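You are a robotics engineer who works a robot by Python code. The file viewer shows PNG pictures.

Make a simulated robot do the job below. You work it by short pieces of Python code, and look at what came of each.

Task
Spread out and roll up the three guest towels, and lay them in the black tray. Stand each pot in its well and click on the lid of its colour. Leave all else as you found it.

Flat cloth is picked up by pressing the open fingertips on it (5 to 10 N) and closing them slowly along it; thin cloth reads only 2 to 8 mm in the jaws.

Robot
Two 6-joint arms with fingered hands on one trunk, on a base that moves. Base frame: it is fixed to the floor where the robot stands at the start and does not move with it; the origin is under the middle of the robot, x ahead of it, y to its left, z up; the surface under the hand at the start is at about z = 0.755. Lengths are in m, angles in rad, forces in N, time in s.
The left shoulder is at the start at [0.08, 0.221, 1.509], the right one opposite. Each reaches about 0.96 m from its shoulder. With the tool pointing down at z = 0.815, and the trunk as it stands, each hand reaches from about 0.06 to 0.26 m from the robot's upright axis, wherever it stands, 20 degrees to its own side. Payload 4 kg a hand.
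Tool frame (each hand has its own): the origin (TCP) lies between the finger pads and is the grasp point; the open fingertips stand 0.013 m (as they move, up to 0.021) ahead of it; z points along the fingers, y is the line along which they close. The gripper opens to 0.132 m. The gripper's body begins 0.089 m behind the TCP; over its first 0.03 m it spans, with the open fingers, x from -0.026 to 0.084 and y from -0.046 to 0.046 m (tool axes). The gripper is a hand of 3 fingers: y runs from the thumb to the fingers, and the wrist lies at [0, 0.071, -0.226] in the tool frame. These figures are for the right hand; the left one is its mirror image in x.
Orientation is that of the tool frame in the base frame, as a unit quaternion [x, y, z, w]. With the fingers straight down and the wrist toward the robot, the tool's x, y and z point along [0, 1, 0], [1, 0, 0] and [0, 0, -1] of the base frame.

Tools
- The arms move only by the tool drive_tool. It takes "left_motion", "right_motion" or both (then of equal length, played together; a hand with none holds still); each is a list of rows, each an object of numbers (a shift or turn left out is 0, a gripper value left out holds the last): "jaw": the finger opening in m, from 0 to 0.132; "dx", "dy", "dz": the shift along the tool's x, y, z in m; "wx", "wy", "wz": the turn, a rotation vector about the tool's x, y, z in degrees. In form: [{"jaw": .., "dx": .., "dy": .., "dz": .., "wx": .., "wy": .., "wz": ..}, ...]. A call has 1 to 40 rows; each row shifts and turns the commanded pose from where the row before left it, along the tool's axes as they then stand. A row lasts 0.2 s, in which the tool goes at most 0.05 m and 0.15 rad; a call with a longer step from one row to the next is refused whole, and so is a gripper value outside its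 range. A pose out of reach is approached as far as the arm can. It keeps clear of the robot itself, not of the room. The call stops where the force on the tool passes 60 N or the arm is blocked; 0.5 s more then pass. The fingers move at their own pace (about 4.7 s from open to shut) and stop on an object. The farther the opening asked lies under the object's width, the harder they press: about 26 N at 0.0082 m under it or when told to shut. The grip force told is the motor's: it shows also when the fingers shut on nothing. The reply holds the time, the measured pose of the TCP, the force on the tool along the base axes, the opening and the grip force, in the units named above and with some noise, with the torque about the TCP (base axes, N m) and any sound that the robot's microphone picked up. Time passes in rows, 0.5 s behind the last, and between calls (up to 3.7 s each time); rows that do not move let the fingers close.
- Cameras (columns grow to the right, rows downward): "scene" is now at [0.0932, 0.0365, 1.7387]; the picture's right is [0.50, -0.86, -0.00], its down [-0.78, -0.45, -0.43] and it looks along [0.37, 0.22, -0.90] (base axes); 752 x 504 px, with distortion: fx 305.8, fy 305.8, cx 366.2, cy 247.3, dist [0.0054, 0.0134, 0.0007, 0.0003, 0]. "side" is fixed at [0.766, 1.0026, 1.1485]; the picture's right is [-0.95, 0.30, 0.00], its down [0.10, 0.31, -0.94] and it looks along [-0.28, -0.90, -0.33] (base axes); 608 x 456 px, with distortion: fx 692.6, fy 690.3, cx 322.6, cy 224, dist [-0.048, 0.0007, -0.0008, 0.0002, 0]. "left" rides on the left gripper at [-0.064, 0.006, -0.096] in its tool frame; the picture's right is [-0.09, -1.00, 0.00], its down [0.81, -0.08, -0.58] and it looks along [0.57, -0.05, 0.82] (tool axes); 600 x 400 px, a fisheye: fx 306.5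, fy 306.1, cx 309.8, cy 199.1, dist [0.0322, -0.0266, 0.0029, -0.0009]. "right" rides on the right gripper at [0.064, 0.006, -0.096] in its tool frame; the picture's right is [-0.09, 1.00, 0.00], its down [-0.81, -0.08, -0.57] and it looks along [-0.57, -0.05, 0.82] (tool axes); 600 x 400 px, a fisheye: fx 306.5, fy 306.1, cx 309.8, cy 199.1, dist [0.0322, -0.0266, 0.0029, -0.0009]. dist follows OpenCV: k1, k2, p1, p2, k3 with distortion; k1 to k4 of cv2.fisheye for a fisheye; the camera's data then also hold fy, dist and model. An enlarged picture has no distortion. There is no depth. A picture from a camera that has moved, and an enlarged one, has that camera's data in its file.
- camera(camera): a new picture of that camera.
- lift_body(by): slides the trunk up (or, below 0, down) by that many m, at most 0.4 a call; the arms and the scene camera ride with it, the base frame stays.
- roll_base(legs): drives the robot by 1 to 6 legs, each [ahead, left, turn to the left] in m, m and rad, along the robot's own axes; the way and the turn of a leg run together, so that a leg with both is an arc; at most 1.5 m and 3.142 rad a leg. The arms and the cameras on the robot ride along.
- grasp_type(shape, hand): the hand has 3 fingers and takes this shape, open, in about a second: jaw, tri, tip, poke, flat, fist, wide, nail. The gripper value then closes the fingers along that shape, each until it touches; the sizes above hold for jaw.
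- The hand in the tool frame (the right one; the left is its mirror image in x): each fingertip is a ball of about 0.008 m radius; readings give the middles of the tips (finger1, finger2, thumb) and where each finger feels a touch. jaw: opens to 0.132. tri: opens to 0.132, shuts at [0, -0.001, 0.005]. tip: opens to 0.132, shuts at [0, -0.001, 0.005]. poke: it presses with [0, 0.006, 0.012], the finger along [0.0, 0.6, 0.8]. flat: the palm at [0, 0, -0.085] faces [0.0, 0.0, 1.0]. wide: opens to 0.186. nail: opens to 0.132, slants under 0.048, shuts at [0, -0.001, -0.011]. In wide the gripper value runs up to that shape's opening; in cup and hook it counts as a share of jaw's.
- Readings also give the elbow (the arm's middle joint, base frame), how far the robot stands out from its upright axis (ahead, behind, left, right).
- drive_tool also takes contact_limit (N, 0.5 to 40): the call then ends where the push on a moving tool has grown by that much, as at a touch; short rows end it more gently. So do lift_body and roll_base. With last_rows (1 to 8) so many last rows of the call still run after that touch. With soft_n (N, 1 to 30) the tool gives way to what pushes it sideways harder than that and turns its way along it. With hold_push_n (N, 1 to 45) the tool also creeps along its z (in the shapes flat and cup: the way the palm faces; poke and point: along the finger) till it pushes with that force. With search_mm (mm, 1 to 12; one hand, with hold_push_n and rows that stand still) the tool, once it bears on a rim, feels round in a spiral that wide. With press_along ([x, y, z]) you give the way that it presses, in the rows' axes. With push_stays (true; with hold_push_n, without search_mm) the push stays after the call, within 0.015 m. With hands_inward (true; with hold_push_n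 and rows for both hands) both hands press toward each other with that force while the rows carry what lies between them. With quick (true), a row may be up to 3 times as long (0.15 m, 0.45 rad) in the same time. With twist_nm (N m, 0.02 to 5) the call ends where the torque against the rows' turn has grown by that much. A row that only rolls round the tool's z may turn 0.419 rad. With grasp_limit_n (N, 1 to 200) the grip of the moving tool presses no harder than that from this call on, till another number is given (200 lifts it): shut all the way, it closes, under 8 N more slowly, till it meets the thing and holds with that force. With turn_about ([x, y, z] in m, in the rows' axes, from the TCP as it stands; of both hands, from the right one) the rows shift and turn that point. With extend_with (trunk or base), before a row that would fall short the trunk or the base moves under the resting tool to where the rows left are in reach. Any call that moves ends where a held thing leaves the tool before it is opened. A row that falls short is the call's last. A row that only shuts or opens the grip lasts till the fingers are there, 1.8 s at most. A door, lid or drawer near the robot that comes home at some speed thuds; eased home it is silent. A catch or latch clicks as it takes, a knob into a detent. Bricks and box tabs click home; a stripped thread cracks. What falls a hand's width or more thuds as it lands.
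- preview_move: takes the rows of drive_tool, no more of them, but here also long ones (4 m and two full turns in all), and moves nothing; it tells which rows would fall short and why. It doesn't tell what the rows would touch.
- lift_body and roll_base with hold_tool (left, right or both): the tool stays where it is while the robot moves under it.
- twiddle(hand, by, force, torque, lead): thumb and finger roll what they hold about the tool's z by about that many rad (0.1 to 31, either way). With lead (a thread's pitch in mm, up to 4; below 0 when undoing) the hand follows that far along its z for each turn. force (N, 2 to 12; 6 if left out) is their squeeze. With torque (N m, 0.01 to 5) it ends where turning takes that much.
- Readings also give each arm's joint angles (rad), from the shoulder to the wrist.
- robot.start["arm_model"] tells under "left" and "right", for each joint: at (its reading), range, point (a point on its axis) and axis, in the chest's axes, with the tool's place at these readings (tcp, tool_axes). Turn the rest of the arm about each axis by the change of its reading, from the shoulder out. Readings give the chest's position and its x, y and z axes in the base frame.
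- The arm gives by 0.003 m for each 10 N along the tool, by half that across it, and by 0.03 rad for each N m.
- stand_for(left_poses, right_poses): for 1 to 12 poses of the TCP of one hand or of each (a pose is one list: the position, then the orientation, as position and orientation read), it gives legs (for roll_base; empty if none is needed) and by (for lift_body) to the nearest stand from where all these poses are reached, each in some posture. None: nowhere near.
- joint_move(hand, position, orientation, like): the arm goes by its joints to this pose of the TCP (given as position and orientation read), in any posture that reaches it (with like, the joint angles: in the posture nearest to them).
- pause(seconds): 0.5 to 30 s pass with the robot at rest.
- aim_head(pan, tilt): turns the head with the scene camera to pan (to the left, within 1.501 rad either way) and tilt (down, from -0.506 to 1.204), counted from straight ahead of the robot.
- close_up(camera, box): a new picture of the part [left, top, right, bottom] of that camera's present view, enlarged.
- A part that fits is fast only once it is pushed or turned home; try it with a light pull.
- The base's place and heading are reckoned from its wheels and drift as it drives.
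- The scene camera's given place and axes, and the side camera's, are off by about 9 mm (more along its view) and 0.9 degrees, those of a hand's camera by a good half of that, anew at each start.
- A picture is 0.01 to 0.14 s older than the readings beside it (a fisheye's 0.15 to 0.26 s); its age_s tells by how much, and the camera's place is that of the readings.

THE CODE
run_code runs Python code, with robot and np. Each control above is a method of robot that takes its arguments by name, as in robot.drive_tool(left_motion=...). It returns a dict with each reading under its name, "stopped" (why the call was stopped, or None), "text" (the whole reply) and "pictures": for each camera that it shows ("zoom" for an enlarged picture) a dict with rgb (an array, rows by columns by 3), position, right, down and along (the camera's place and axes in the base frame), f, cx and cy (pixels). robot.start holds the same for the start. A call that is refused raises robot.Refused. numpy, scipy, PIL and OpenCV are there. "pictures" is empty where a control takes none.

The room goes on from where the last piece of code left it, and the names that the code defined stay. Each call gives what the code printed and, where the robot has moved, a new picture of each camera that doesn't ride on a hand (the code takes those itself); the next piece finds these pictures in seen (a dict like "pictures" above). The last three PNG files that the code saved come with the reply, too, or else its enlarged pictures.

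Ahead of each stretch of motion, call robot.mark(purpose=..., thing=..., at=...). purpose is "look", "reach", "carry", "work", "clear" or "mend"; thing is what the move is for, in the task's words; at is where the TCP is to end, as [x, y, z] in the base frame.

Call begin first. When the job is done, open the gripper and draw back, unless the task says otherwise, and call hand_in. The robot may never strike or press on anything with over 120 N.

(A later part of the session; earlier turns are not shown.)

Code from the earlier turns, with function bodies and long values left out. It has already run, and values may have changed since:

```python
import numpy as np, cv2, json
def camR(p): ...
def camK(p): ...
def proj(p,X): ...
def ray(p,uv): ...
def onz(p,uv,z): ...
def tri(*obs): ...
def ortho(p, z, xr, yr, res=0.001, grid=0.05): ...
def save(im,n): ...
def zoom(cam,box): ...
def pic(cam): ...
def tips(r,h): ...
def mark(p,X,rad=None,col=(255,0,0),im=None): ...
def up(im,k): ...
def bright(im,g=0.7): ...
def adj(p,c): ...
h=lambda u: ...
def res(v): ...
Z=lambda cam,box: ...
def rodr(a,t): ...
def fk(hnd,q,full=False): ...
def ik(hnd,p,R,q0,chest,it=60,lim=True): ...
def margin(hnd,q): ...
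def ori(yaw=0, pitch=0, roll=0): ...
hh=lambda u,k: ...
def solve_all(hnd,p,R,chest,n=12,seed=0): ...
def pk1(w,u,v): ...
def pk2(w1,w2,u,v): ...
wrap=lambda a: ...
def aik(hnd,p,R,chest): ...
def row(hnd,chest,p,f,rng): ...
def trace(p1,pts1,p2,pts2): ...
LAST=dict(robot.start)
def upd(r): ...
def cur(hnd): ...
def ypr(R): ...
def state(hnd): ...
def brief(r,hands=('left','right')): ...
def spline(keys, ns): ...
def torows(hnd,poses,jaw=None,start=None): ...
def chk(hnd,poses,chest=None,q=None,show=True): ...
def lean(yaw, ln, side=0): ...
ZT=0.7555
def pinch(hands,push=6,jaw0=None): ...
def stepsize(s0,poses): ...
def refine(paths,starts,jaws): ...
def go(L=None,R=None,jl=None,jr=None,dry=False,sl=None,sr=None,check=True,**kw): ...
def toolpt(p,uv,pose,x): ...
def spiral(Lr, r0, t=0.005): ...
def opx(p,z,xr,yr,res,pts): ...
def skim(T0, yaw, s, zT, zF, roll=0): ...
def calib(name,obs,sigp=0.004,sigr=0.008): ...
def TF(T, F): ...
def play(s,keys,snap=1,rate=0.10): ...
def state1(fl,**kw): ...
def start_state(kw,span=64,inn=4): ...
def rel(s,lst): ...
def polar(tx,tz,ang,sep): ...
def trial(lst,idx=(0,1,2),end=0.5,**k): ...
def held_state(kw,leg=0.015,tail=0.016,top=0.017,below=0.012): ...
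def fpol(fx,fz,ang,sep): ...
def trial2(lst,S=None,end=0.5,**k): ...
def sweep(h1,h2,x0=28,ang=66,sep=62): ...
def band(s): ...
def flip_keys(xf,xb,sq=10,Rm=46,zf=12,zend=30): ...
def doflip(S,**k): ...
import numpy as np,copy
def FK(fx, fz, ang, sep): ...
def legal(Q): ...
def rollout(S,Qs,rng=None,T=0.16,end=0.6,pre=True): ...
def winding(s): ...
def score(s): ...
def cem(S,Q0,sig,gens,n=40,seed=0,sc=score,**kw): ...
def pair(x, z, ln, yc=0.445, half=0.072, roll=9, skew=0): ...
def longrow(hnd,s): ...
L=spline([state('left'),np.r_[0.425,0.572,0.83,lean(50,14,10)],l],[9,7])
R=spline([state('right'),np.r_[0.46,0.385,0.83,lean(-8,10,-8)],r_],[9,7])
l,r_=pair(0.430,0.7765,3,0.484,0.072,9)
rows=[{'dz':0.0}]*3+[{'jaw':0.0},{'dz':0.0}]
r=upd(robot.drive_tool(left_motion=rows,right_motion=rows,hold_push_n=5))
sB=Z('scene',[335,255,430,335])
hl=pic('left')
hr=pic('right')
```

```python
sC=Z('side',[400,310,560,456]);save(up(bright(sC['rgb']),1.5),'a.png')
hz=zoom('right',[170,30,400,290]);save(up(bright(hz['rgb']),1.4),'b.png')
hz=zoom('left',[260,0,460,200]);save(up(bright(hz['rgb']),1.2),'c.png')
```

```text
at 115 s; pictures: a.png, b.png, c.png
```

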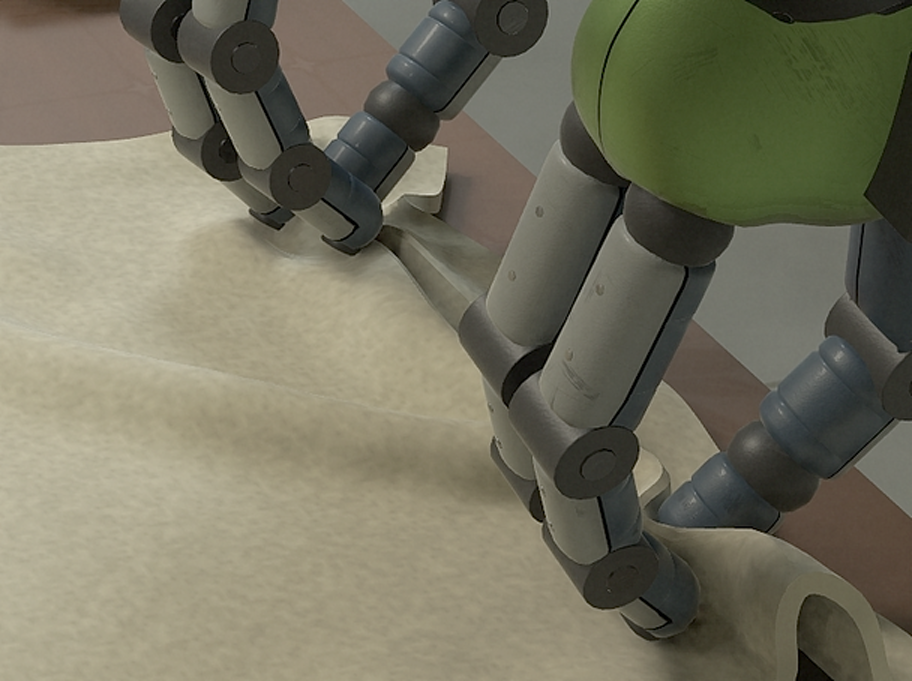

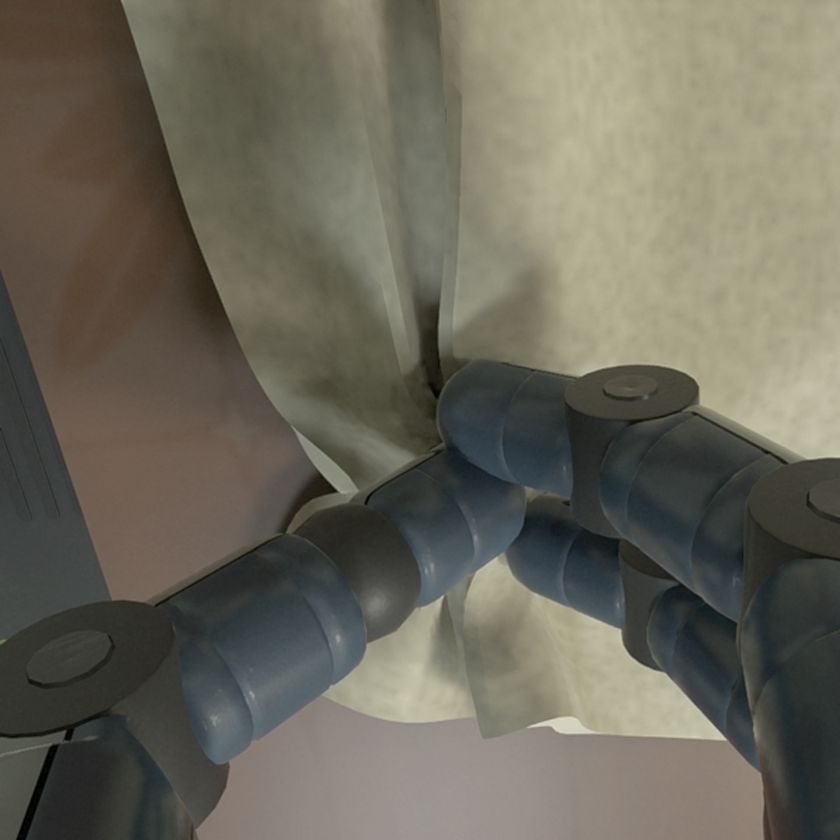

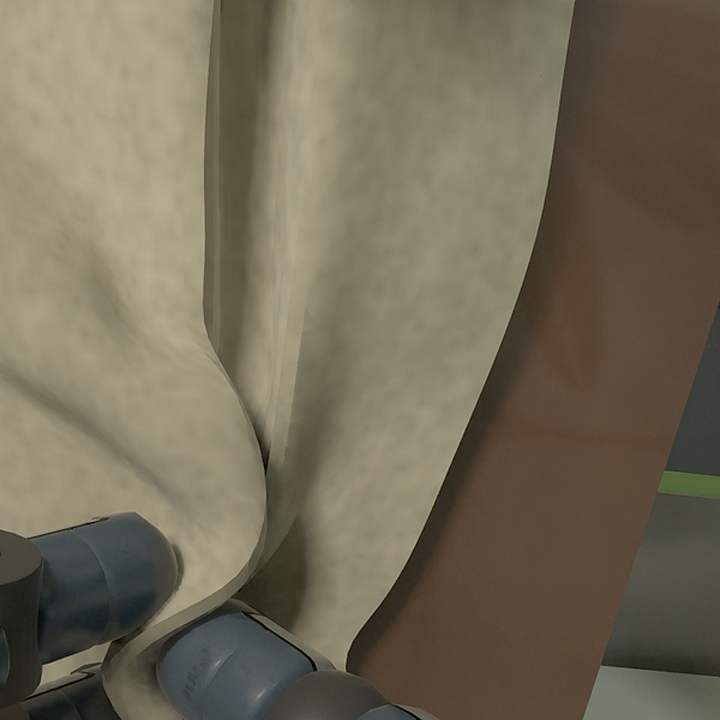

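```python
robot.mark(purpose='mend',thing='beige guest towel',at=[0.43,0.412,0.775])
s0=state('right');a=s0.copy();a[2]=0.7765;b=s0.copy();b[2]=0.783
R=[a]*6+[(a+b)/2,b,b]
go(None,R,None,0.045)
sB=Z('scene',[335,255,430,335]);save(up(bright(sB['rgb']),1.3),'c.png')
hr=pic('right');save(up(bright(hr['rgb']),1.5),'b.png')
sC=Z('side',[400,310,560,456]);save(up(bright(sC['rgb']),1.2),'a.png')
```

```text
t 117.5 stopped None
  right [0.4299 0.4128 0.7808] [ 0.2 -2.9  9.1] jaw 0.0446 grip 0.0 F [0.5, 0.3, -0.3]
at 118 s; pictures: scene, side, c.png, b.png, a.png
```

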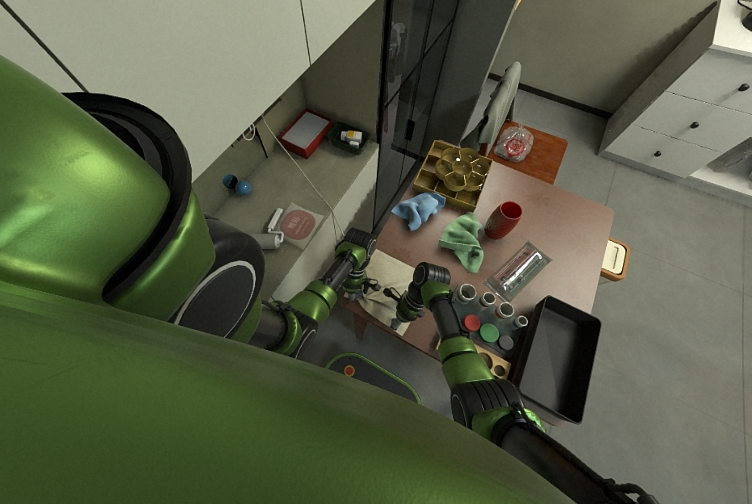

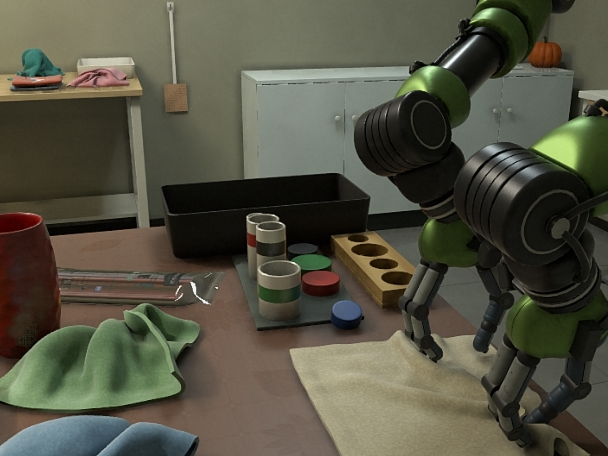

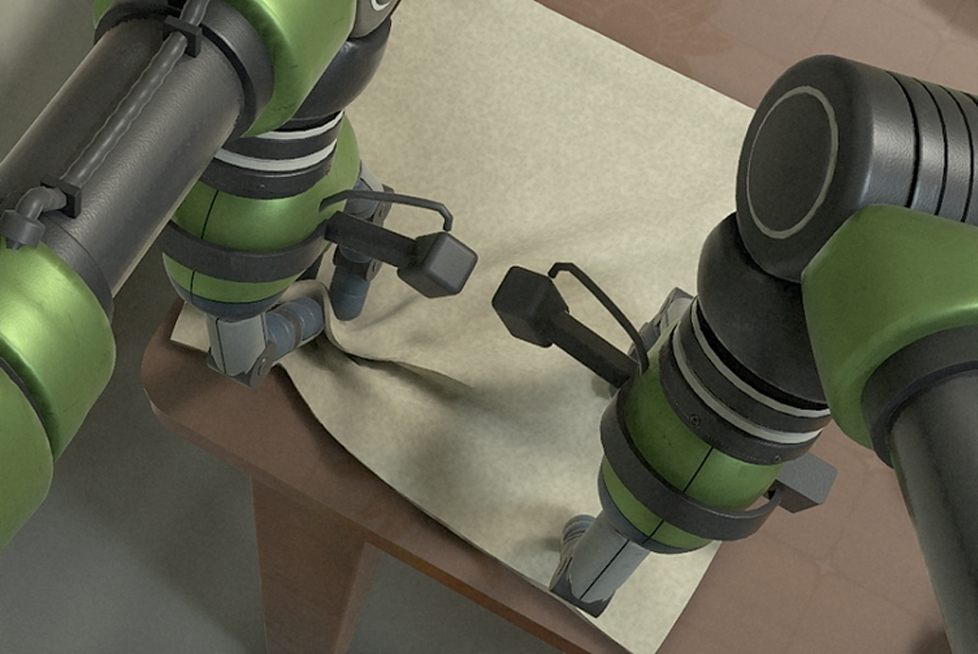

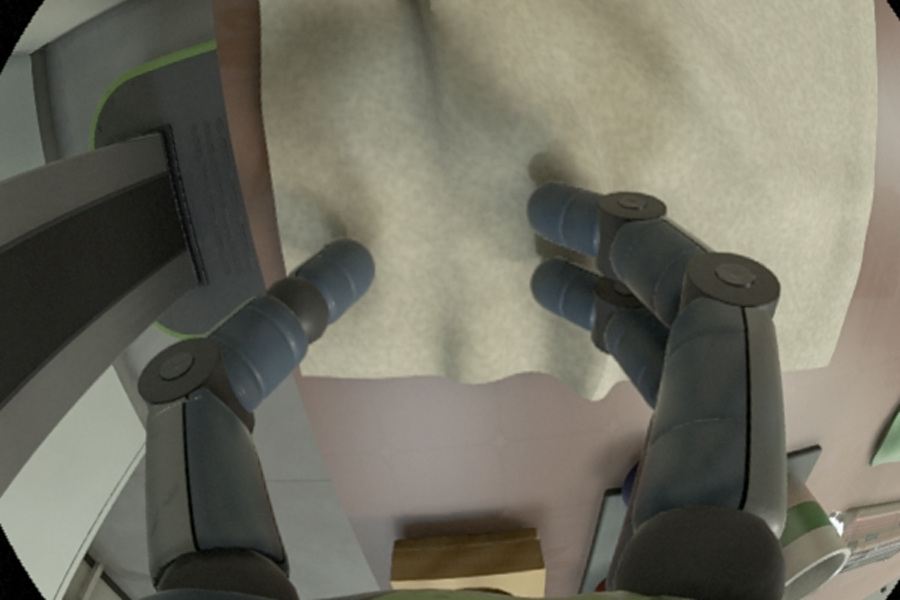

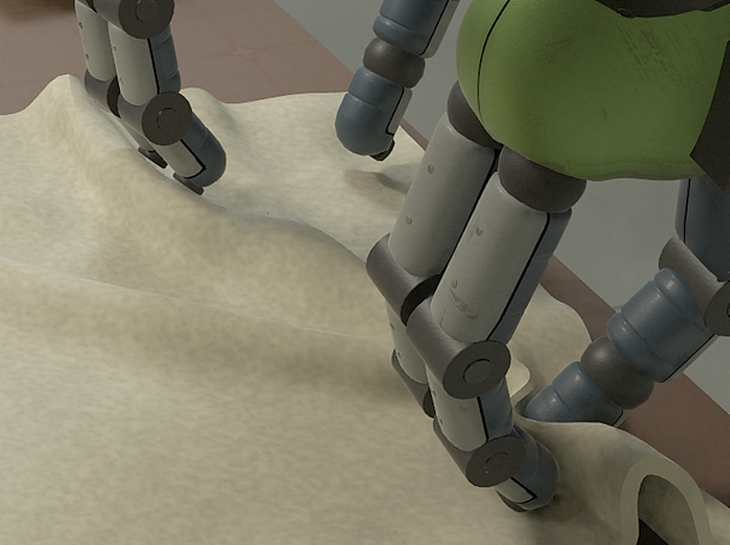

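```python
s0=state('right');a=s0.copy();a[2]=0.7755;a[0]=0.4295
go(None,spline([s0,a],[2]))
rows=[{'dz':0.0}]*2+[{'jaw':j} for j in(0.041,0.037,0.033,0.029)]
r=upd(robot.drive_tool(right_motion=rows,hold_push_n=3));brief(r,['right'])
hr=pic('right');save(up(bright(hr['rgb']),1.5),'b.png')
sC=Z('side',[400,310,560,456]);save(up(bright(sC['rgb']),1.2),'a.png')
```

```text
t 118.3 stopped None
  right [0.4298 0.4127 0.7758] [ 0.2 -2.9  9.1] jaw 0.045 grip 0.0 F [0.3, 0.4, 0.3]
t 122.6 stopped None
  right [0.4311 0.4136 0.7713] [ 0.2 -3.1  9.1] jaw 0.0174 grip 0.9 F [0.2, -0.6, 4.3]
at 123 s; pictures: scene, side, b.png, a.png
```

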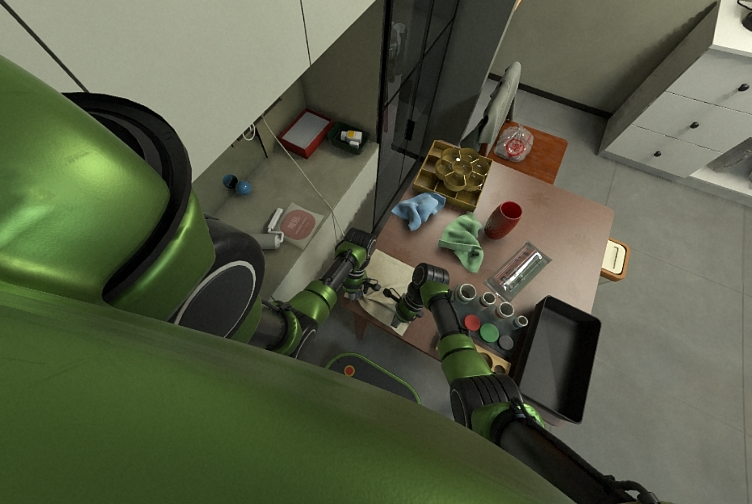

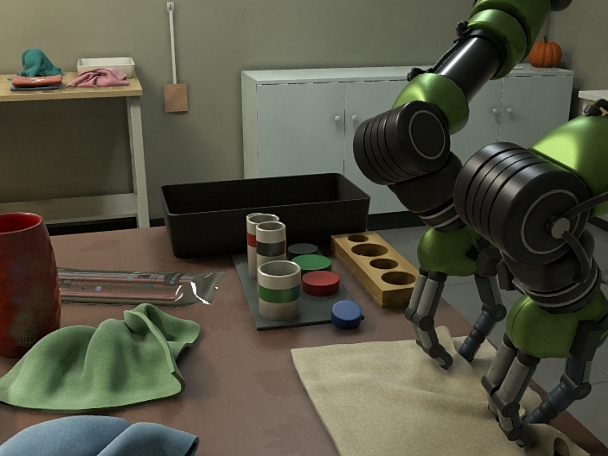

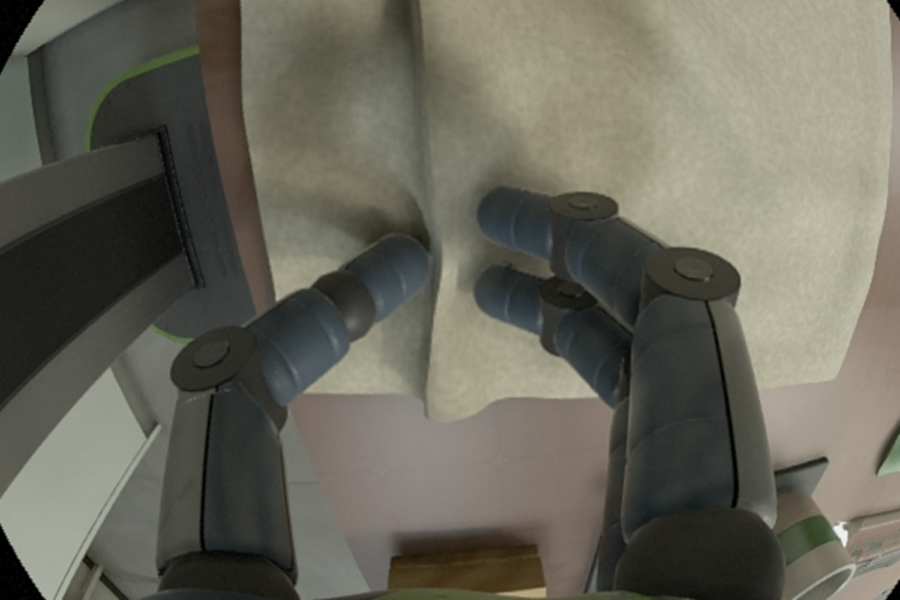

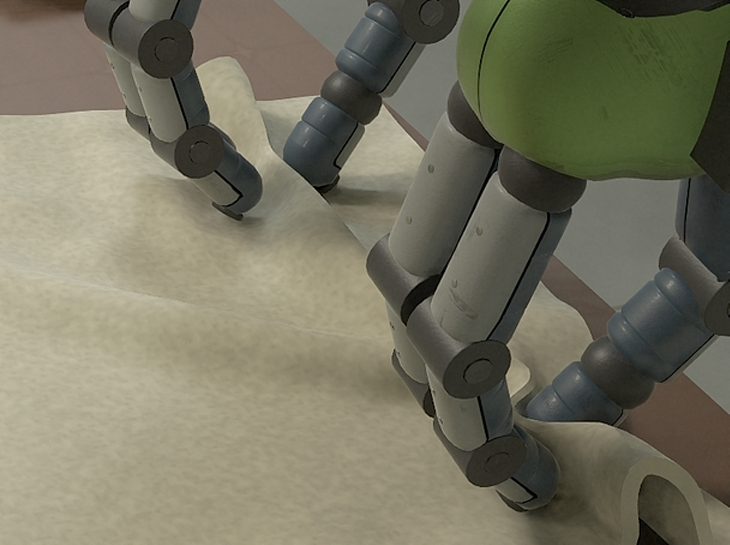

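```python
rows=[{'jaw':0.0},{'dz':0.0}]
r=upd(robot.drive_tool(right_motion=rows,hold_push_n=3));brief(r,['right']);print(r['right_fingertips'])
hr=pic('right');save(up(bright(hr['rgb']),1.5),'b.png')
sB=Z('scene',[335,255,430,335]);save(up(bright(sB['rgb']),1.3),'c.png')
```

```text
t 123.9 stopped None
  right [0.431  0.4135 0.7706] [ 0.2 -3.1  9.1] jaw 0.0112 grip 25.8 F [1.1, 0.2, 1.9]
[[0.0122, 0.0077, 0.0025], [-0.0126, 0.0077, 0.0028], [-0.0001, -0.0073, -0.0002]]
at 124 s; pictures: scene, side, b.png, c.png
```

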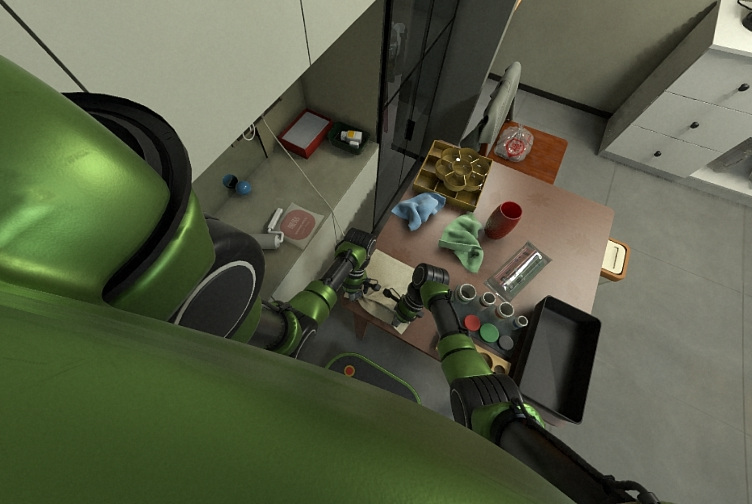

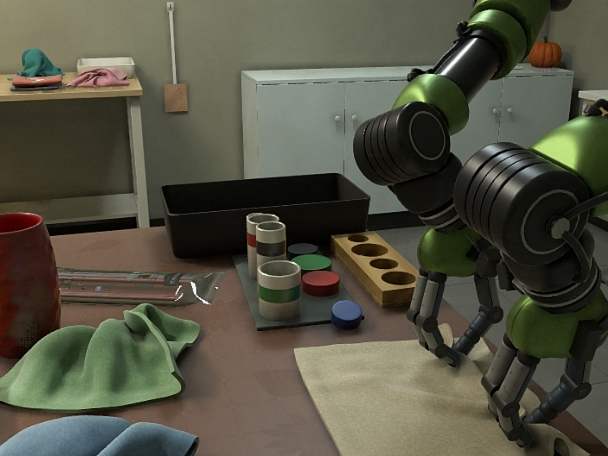

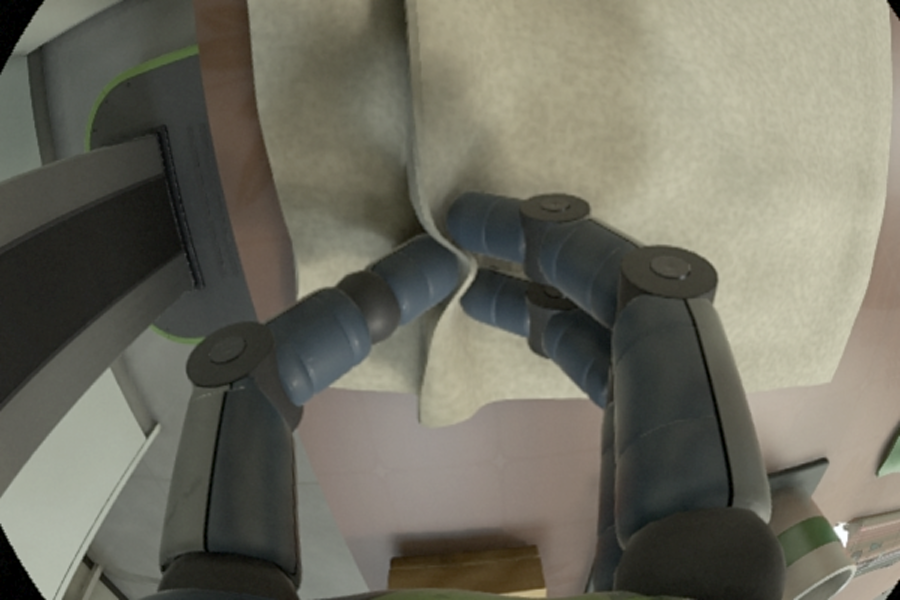

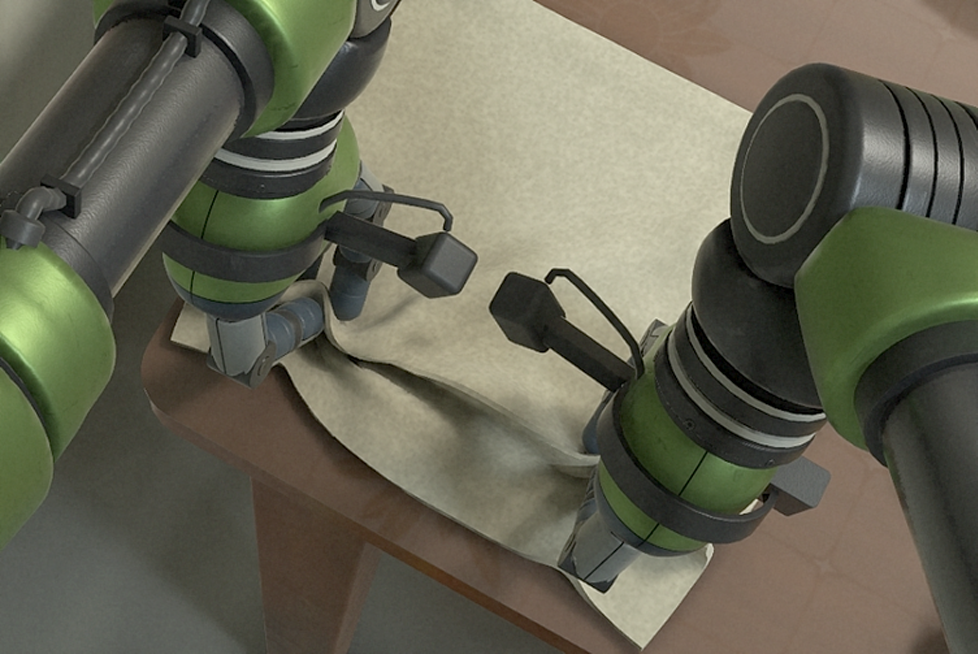

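```python
def gopair(keys,ns,jaw=None,start=True,**kw):
    # keys: argument tuples of pair()
    P=[pair(*k) for k in keys]
    L=spline([state('left')]+[p[0] for p in P],ns);R=spline([state('right')]+[p[1] for p in P],ns)
    return go(L,R,jaw,jaw,**kw)
robot.mark(purpose='work',thing='beige guest towel',at=[0.41,0.372,0.965])
gopair([(0.432,0.81,10,0.48,0.072,9),(0.425,0.90,27,0.46,0.0725,9),(0.41,0.965,38,0.443,0.0725,9)],[2,3,3])
sC=Z('side',[380,130,608,440]);save(up(bright(sC['rgb']),1.5),'a.png')
sB=Z('scene',[335,255,450,345]);save(up(bright(sB['rgb']),1.3),'c.png')
hl=pic('left');hr=pic('right');save(up(bright(np.vstack([hl['rgb'],hr['rgb']])),1.0),'b.png')
```

```text
t 126.3 stopped None
  left [0.4102 0.515  0.9638] [  0.1 -37.7  -9. ] jaw 0.0 grip 25.9 F [0.6, -0.4, -0.3]
  right [0.4093 0.371  0.9652] [  0.1 -38.    9.3] jaw 0.0099 grip 25.7 F [-0.6, 0.4, -0.3]
at 129 s; pictures: scene, side, a.png, c.png, b.png
```

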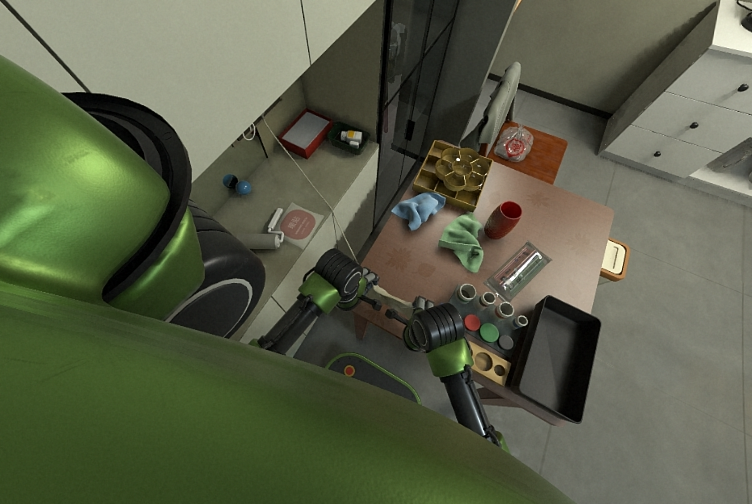

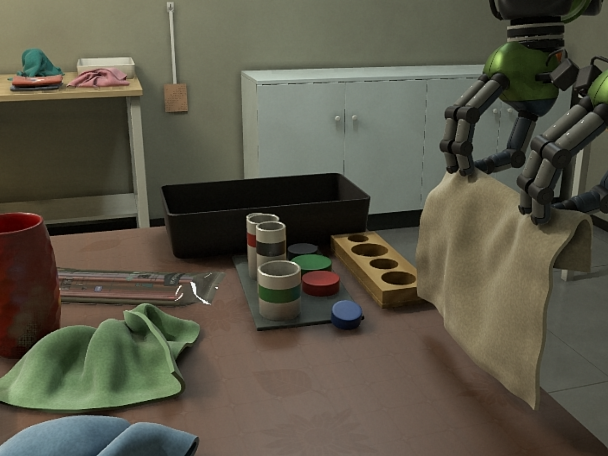

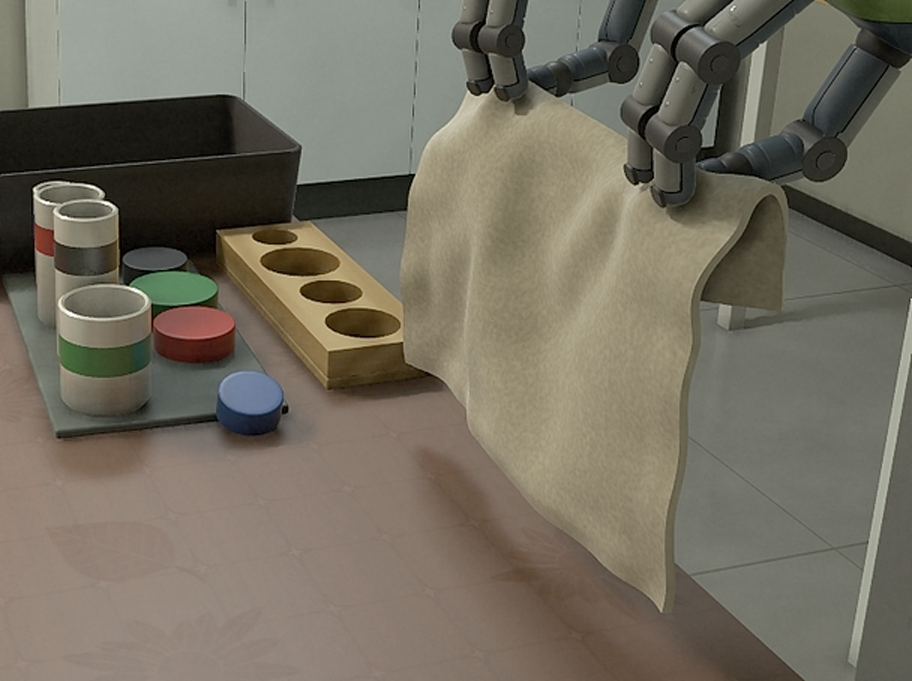

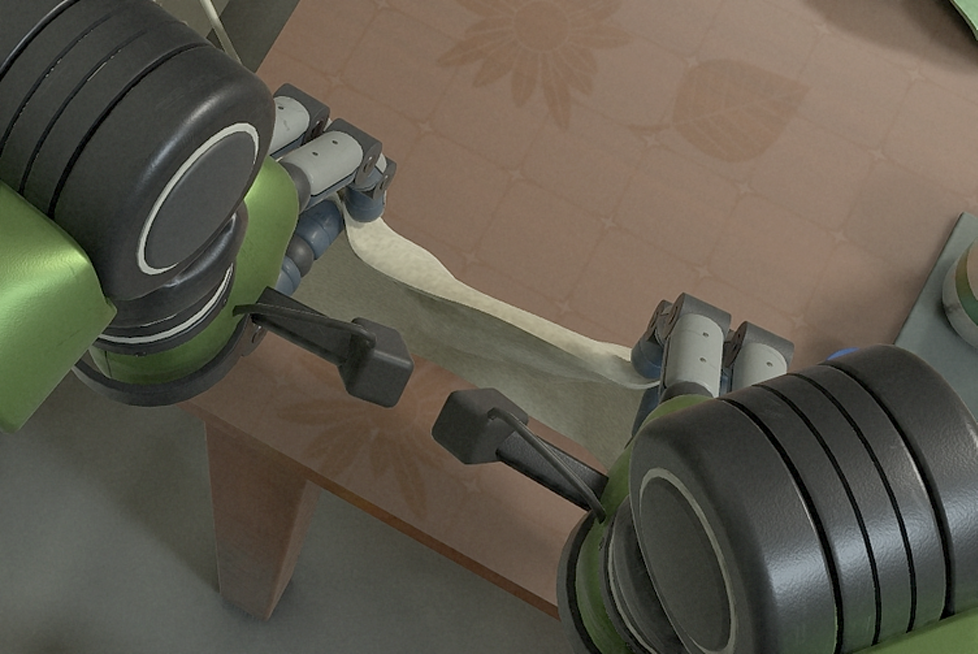

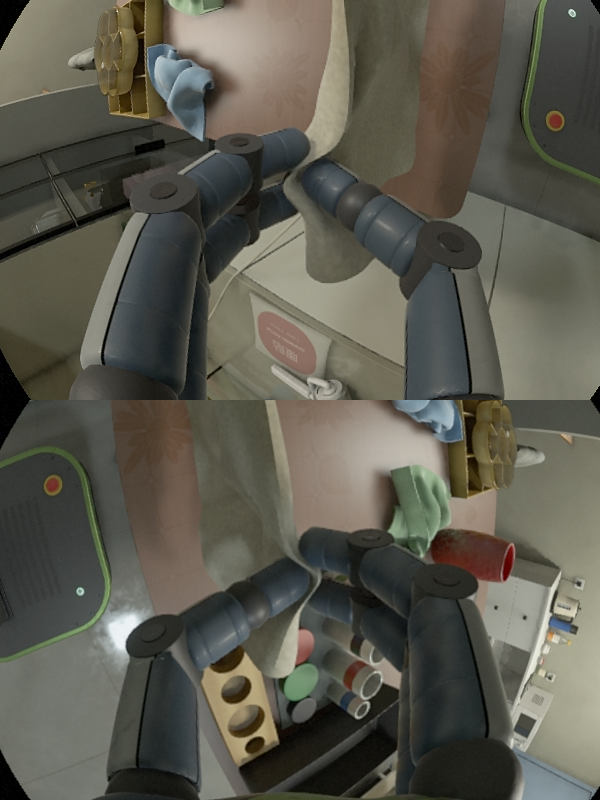

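```python
robot.mark(purpose='work',thing='beige guest towel',at=[0.548,0.372,0.812])
gopair([(0.398,0.932,36,0.443,0.0725,9),(0.425,0.908,35,0.443,0.0725,9),(0.49,0.85,33,0.443,0.0725,9),(0.548,0.812,32,0.443,0.0725,9)],[2,2,4,4])
sC=Z('side',[330,280,570,456]);save(up(bright(sC['rgb']),1.5),'a.png')
sB=Z('scene',[345,235,460,335]);save(ortho(sB,0.761,(0.34,0.68),(0.28,0.62),0.0005,0.02),'c.png')
hl=pic('left');hr=pic('right');save(up(bright(np.vstack([hl['rgb'],hr['rgb']])),1.0),'b.png')
```

```text
t 132.3 stopped None
  left [0.5474 0.5156 0.8119] [ -0.2 -31.9  -9.1] jaw 0.0 grip 26.3 F [0.5, -1.2, -0.5]
  right [0.5479 0.3683 0.8116] [ -0.1 -32.1   8.8] jaw 0.0099 grip 26.0 F [-0.3, 1.2, -0.1]
at 132 s; pictures: scene, side, a.png, c.png, b.png
```

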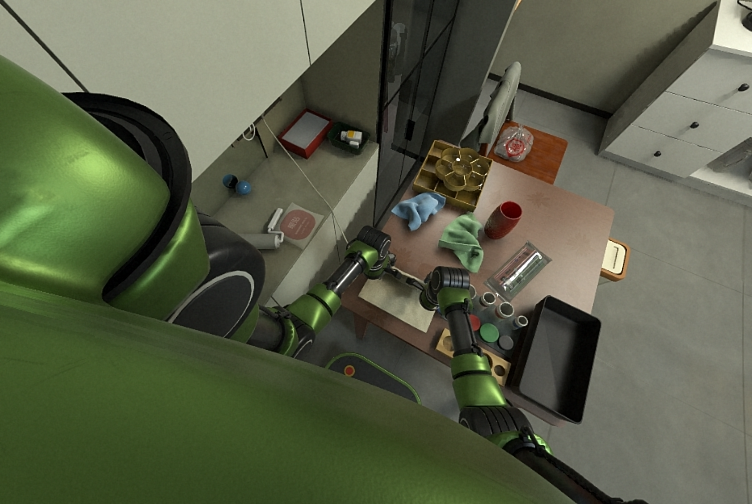

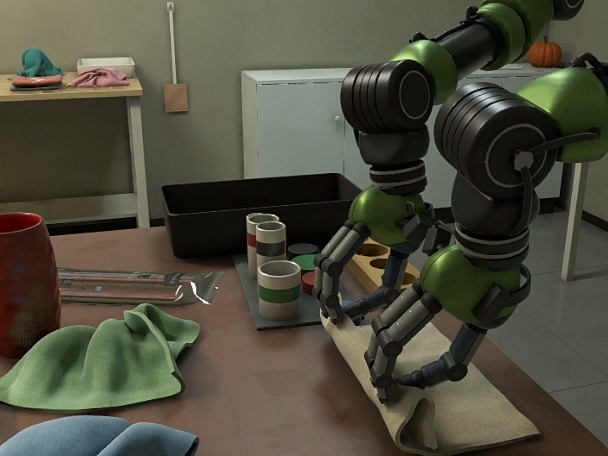

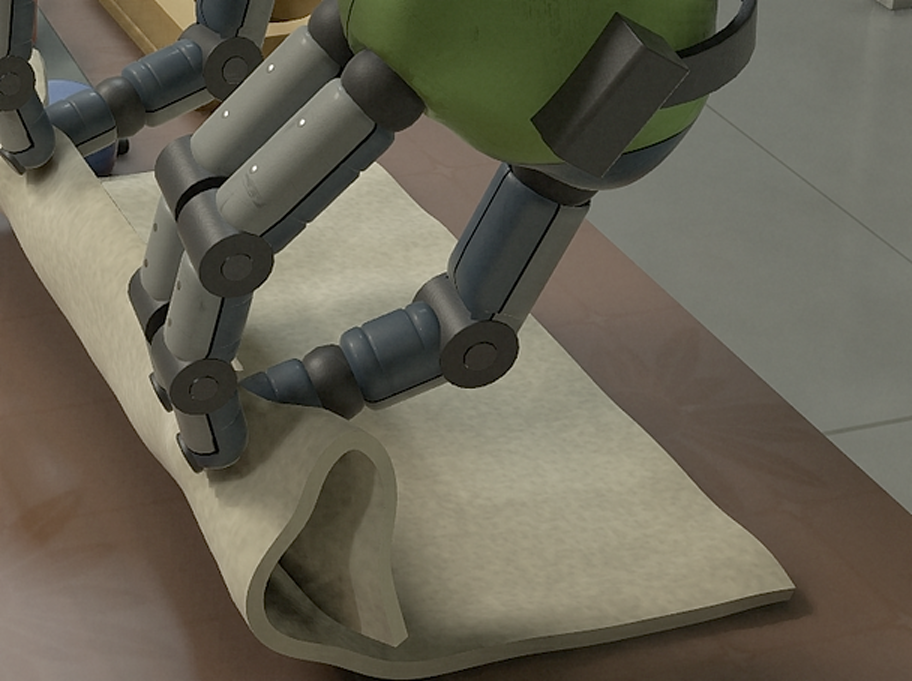

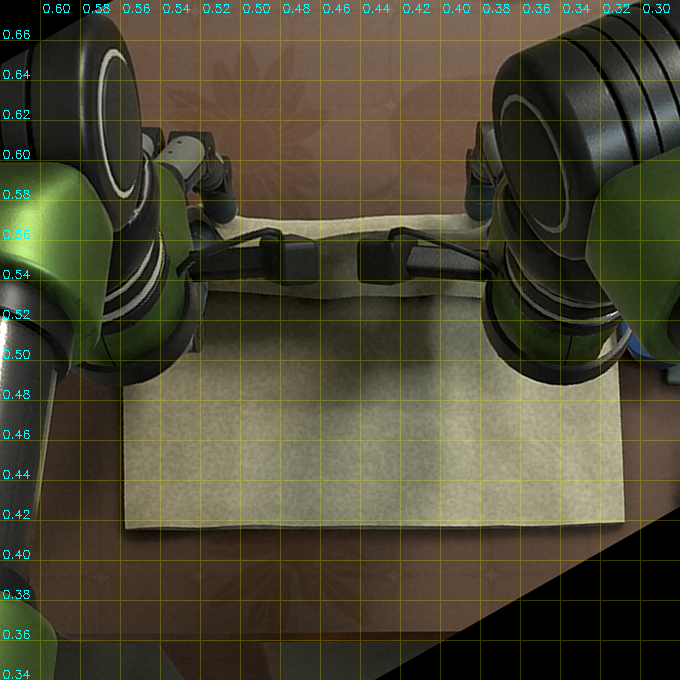

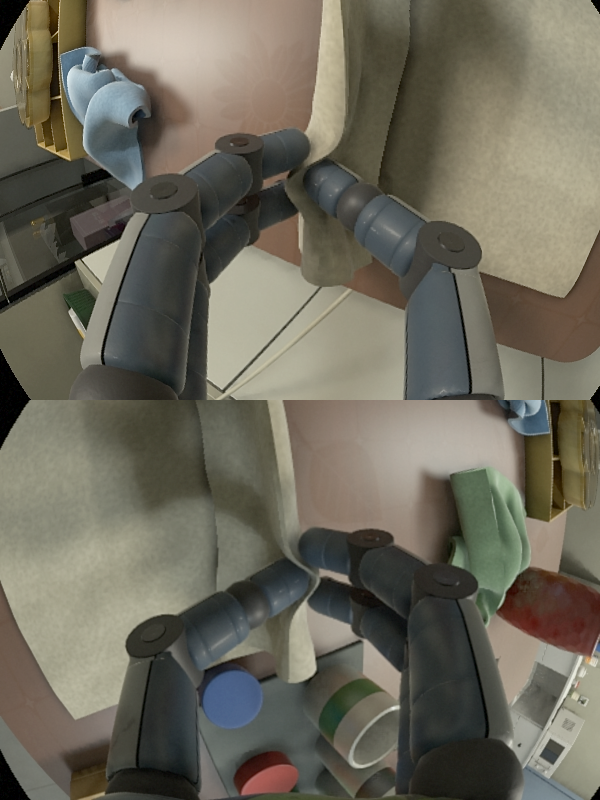

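```python
def ony(p,uv,y):
    d=ray(p,uv);t=(y-p['position'][1])/d[:,1];return (p['position']+d*t[:,None]).squeeze()
def endview(y=0.558,xr=(0.38,0.60),box=[350,350,570,456],res=0.00022):
    p=Z('side',box);xs=np.arange(xr[1],xr[0],-res);zs=np.arange(0.835,0.75,-res)
    X=np.stack(np.broadcast_arrays(xs[None],y,zs[:,None]),-1);uv=proj(p,X).astype(np.float32)
    im=bright(cv2.remap(p['rgb'],uv[...,0],uv[...,1],cv2.INTER_CUBIC)).copy();ov=im.copy()
    for x in np.arange(np.ceil(xr[0]*100)/100,xr[1],0.01):
        c=int((xr[1]-x)/res);cv2.line(ov,(c,0),(c,im.shape[0]),(0,255,255),1);cv2.putText(im,'%d'%round(x*100),(c+2,11),0,0.4,(255,255,0),1)
    for z in np.arange(0,0.08,0.01):
        r=int((0.835-ZT-z)/res);cv2.line(ov,(0,r),(im.shape[1],r),(0,255,255),1);cv2.putText(im,'%d'%round(z*1000),(2,r-2),0,0.4,(255,255,0),1)
    return cv2.addWeighted(im,0.85,ov,0.15,0)
save(endview(),'a.png');print(tips(LAST,'left'),tips(LAST,'right'))
hl=pic('left');hr=pic('right')
print(trace(hl,[(408,20),(405,60),(395,120),(385,170)],sB,opx(sB,0.761,(0.34,0.68),(0.28,0.62),0.0005,[(200,290),(300,297),(400,295),(480,297)])))
print(trace(hr,[(200,10),(208,60),(216,110),(216,160)],sB,opx(sB,0.761,(0.34,0.68),(0.28,0.62),0.0005,[(200,290),(300,297),(400,295),(490,297)])))
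```

```text
[[0.5553 0.5031 0.8122]
 [0.5578 0.5268 0.8102]
 [0.543  0.5147 0.8048]] [[0.5548 0.3807 0.8152]
 [0.5572 0.357  0.8119]
 [0.543  0.3682 0.8083]]
[[0.5381 0.4391 0.7446]
 [0.5356 0.4605 0.7502]
 [0.5338 0.4904 0.7585]
 [0.5314 0.5129 0.7695]]
[[0.527  0.4436 0.7746]
 [0.5278 0.4219 0.7737]
 [0.5284 0.3999 0.771 ]
 [0.5193 0.3847 0.7946]]
at 132 s; pictures: a.png
```

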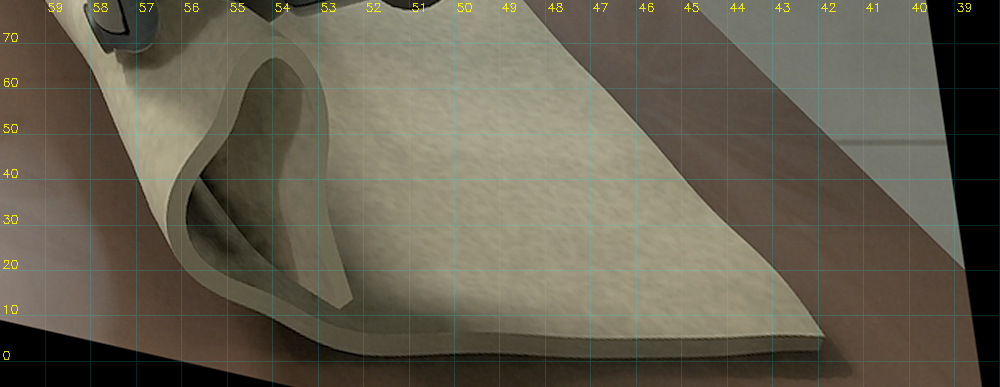

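```python
YC=0.451
robot.mark(purpose='work',thing='beige guest towel',at=[0.512,0.379,0.781])
gopair([(0.567,0.810,38,0.448,0.0725,9),(0.565,0.801,45,YC,0.0725,9),(0.545,0.799,47,YC,0.0725,9),(0.524,0.790,48,YC,0.0725,9),(0.513,0.781,48,YC,0.0725,9)],[2,2,2,2,2])
save(endview(0.566),'a.png')
sB=Z('scene',[345,235,460,335]);save(ortho(sB,0.775,(0.38,0.62),(0.28,0.62),0.0005,0.02),'c.png')
hl=pic('left');hr=pic('right');save(up(bright(np.hstack([hl['rgb'],hr['rgb']])),1.0),'b.png')
```

```text
t 134.8 stopped None
  left [0.5134 0.5234 0.7805] [  0.  -47.9  -8.6] jaw 0.0 grip 26.1 F [0.4, -1.8, 0.3]
  right [0.5133 0.3786 0.7809] [ -0.2 -47.8   9. ] jaw 0.0099 grip 26.0 F [-0.7, 0.9, -0.1]
at 135 s; pictures: scene, side, a.png, c.png, b.png
```

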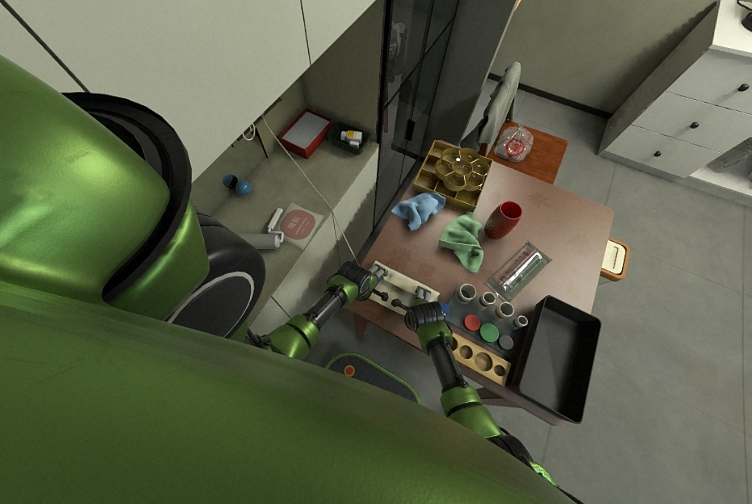

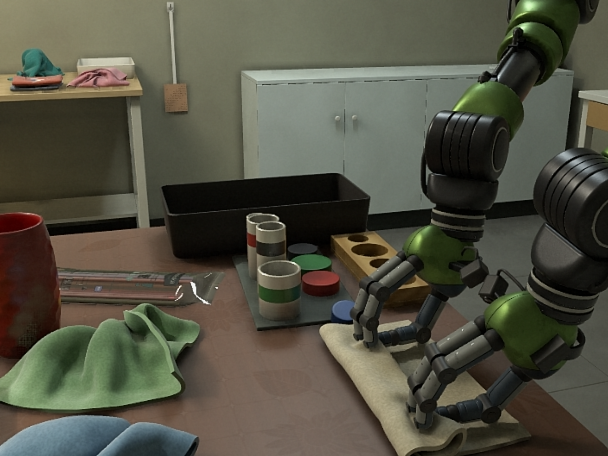

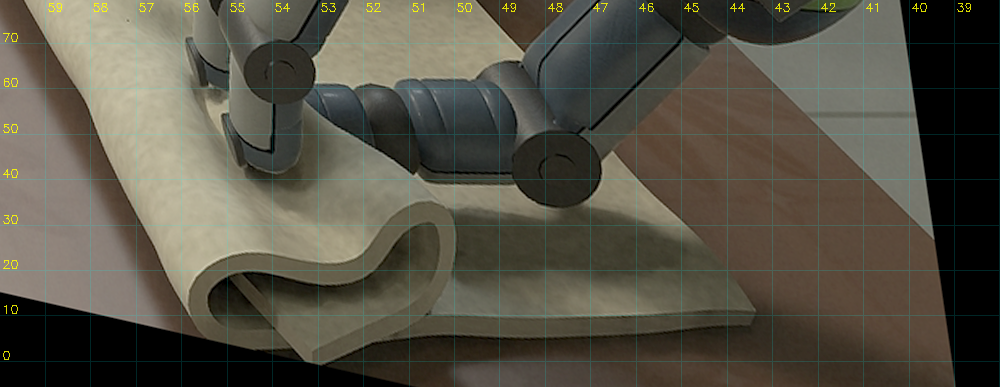

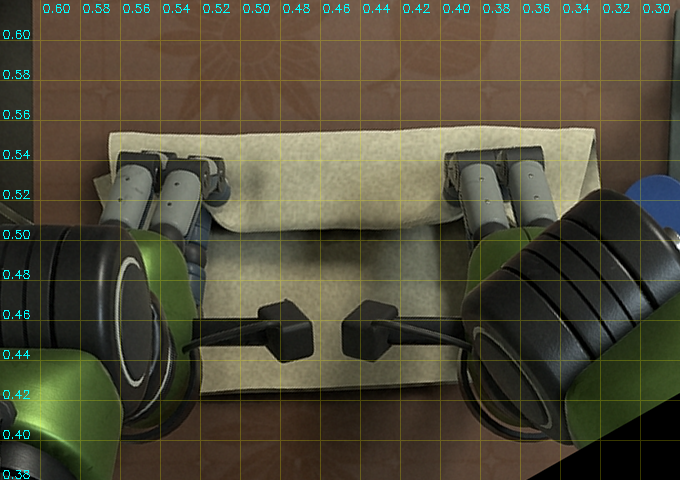

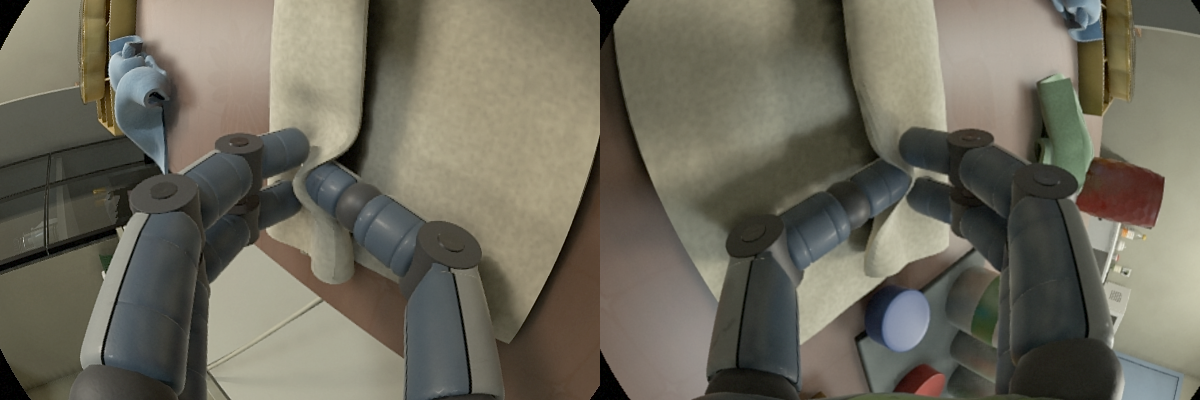

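```python
def fk_(fx,fz,ln,sep,yc=None,half=0.0725,roll=9,skew=0):
    # mean finger ball at x=fx (m), fz mm over the table; tip separation sep in mm
    l=np.radians(ln);s=sep/1e3
    return (fx-s/2*np.cos(l)-0.0045*np.sin(l),ZT+fz/1e3-s/2*np.sin(l)+0.0045*np.cos(l),ln,YC if yc is None else yc,half,roll,skew)
def gorows(Q,jaw=None,**kw):
    P=[pair(*fk_(*q)) for q in Q]
    j=[max(0,(q[3]-16.5)/1e3) for q in Q] if jaw is None else jaw
    return go([p[0] for p in P],[p[1] for p in P],j,j,**kw)
fx=np.mean([tips(LAST,x)[:2,0].mean() for x in('left','right')]);print(fx,tips(LAST,'left'),tips(LAST,'right'))
Q=[(fx+0.0005*i,fz,ln,min(15+5.6*(i+1),62)) for i,(fz,ln) in enumerate(zip((30.5,30,29,28,27,26,26,26,26),(41,33,25,19,14,11,9,8,8)))]
robot.mark(purpose='work',thing='beige guest towel',at=list(pair(*fk_(*Q[-1]))[1][:3]))
gorows(Q,0.0455)
save(endview(0.566),'b.png')
Q=[(fx+0.006,36,8,67),(fx+0.012,48,8,73),(fx+0.022,56,8,78)]
gorows(Q,0.0615)
save(endview(0.566),'a.png')
sB=Z('scene',[345,235,460,335]);save(ortho(sB,0.775,(0.38,0.62),(0.28,0.62),0.0005,0.02),'c.png')
```

```text
0.5216739644424586 [[0.5211 0.511  0.7829]
 [0.5238 0.5347 0.7818]
 [0.5112 0.5232 0.7734]] [[0.5189 0.391  0.7862]
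 [0.5229 0.3674 0.7835]
 [0.5105 0.3792 0.777 ]]
t 137.2 stopped None
  left [0.4946 0.5236 0.7815] [-0.  -8.1 -9.1] jaw 0.0459 grip 0.1 F [1.1, -0.2, -0.3]
  right [0.4941 0.3788 0.7816] [-0.1 -8.   8.9] jaw 0.0443 grip 0.0 F [0.3, 0.2, -0.2]
t 138.6 stopped None
  left [0.5042 0.5238 0.8105] [-0.  -8.1 -9.1] jaw 0.0611 grip 0.0 F [0.8, -1.1, -0.2]
  right [0.5041 0.3785 0.8106] [-0.1 -8.   8.9] jaw 0.0611 grip 0.0 F [-0.4, 0.2, -0.4]
at 139 s; pictures: scene, side, b.png, a.png, c.png
```

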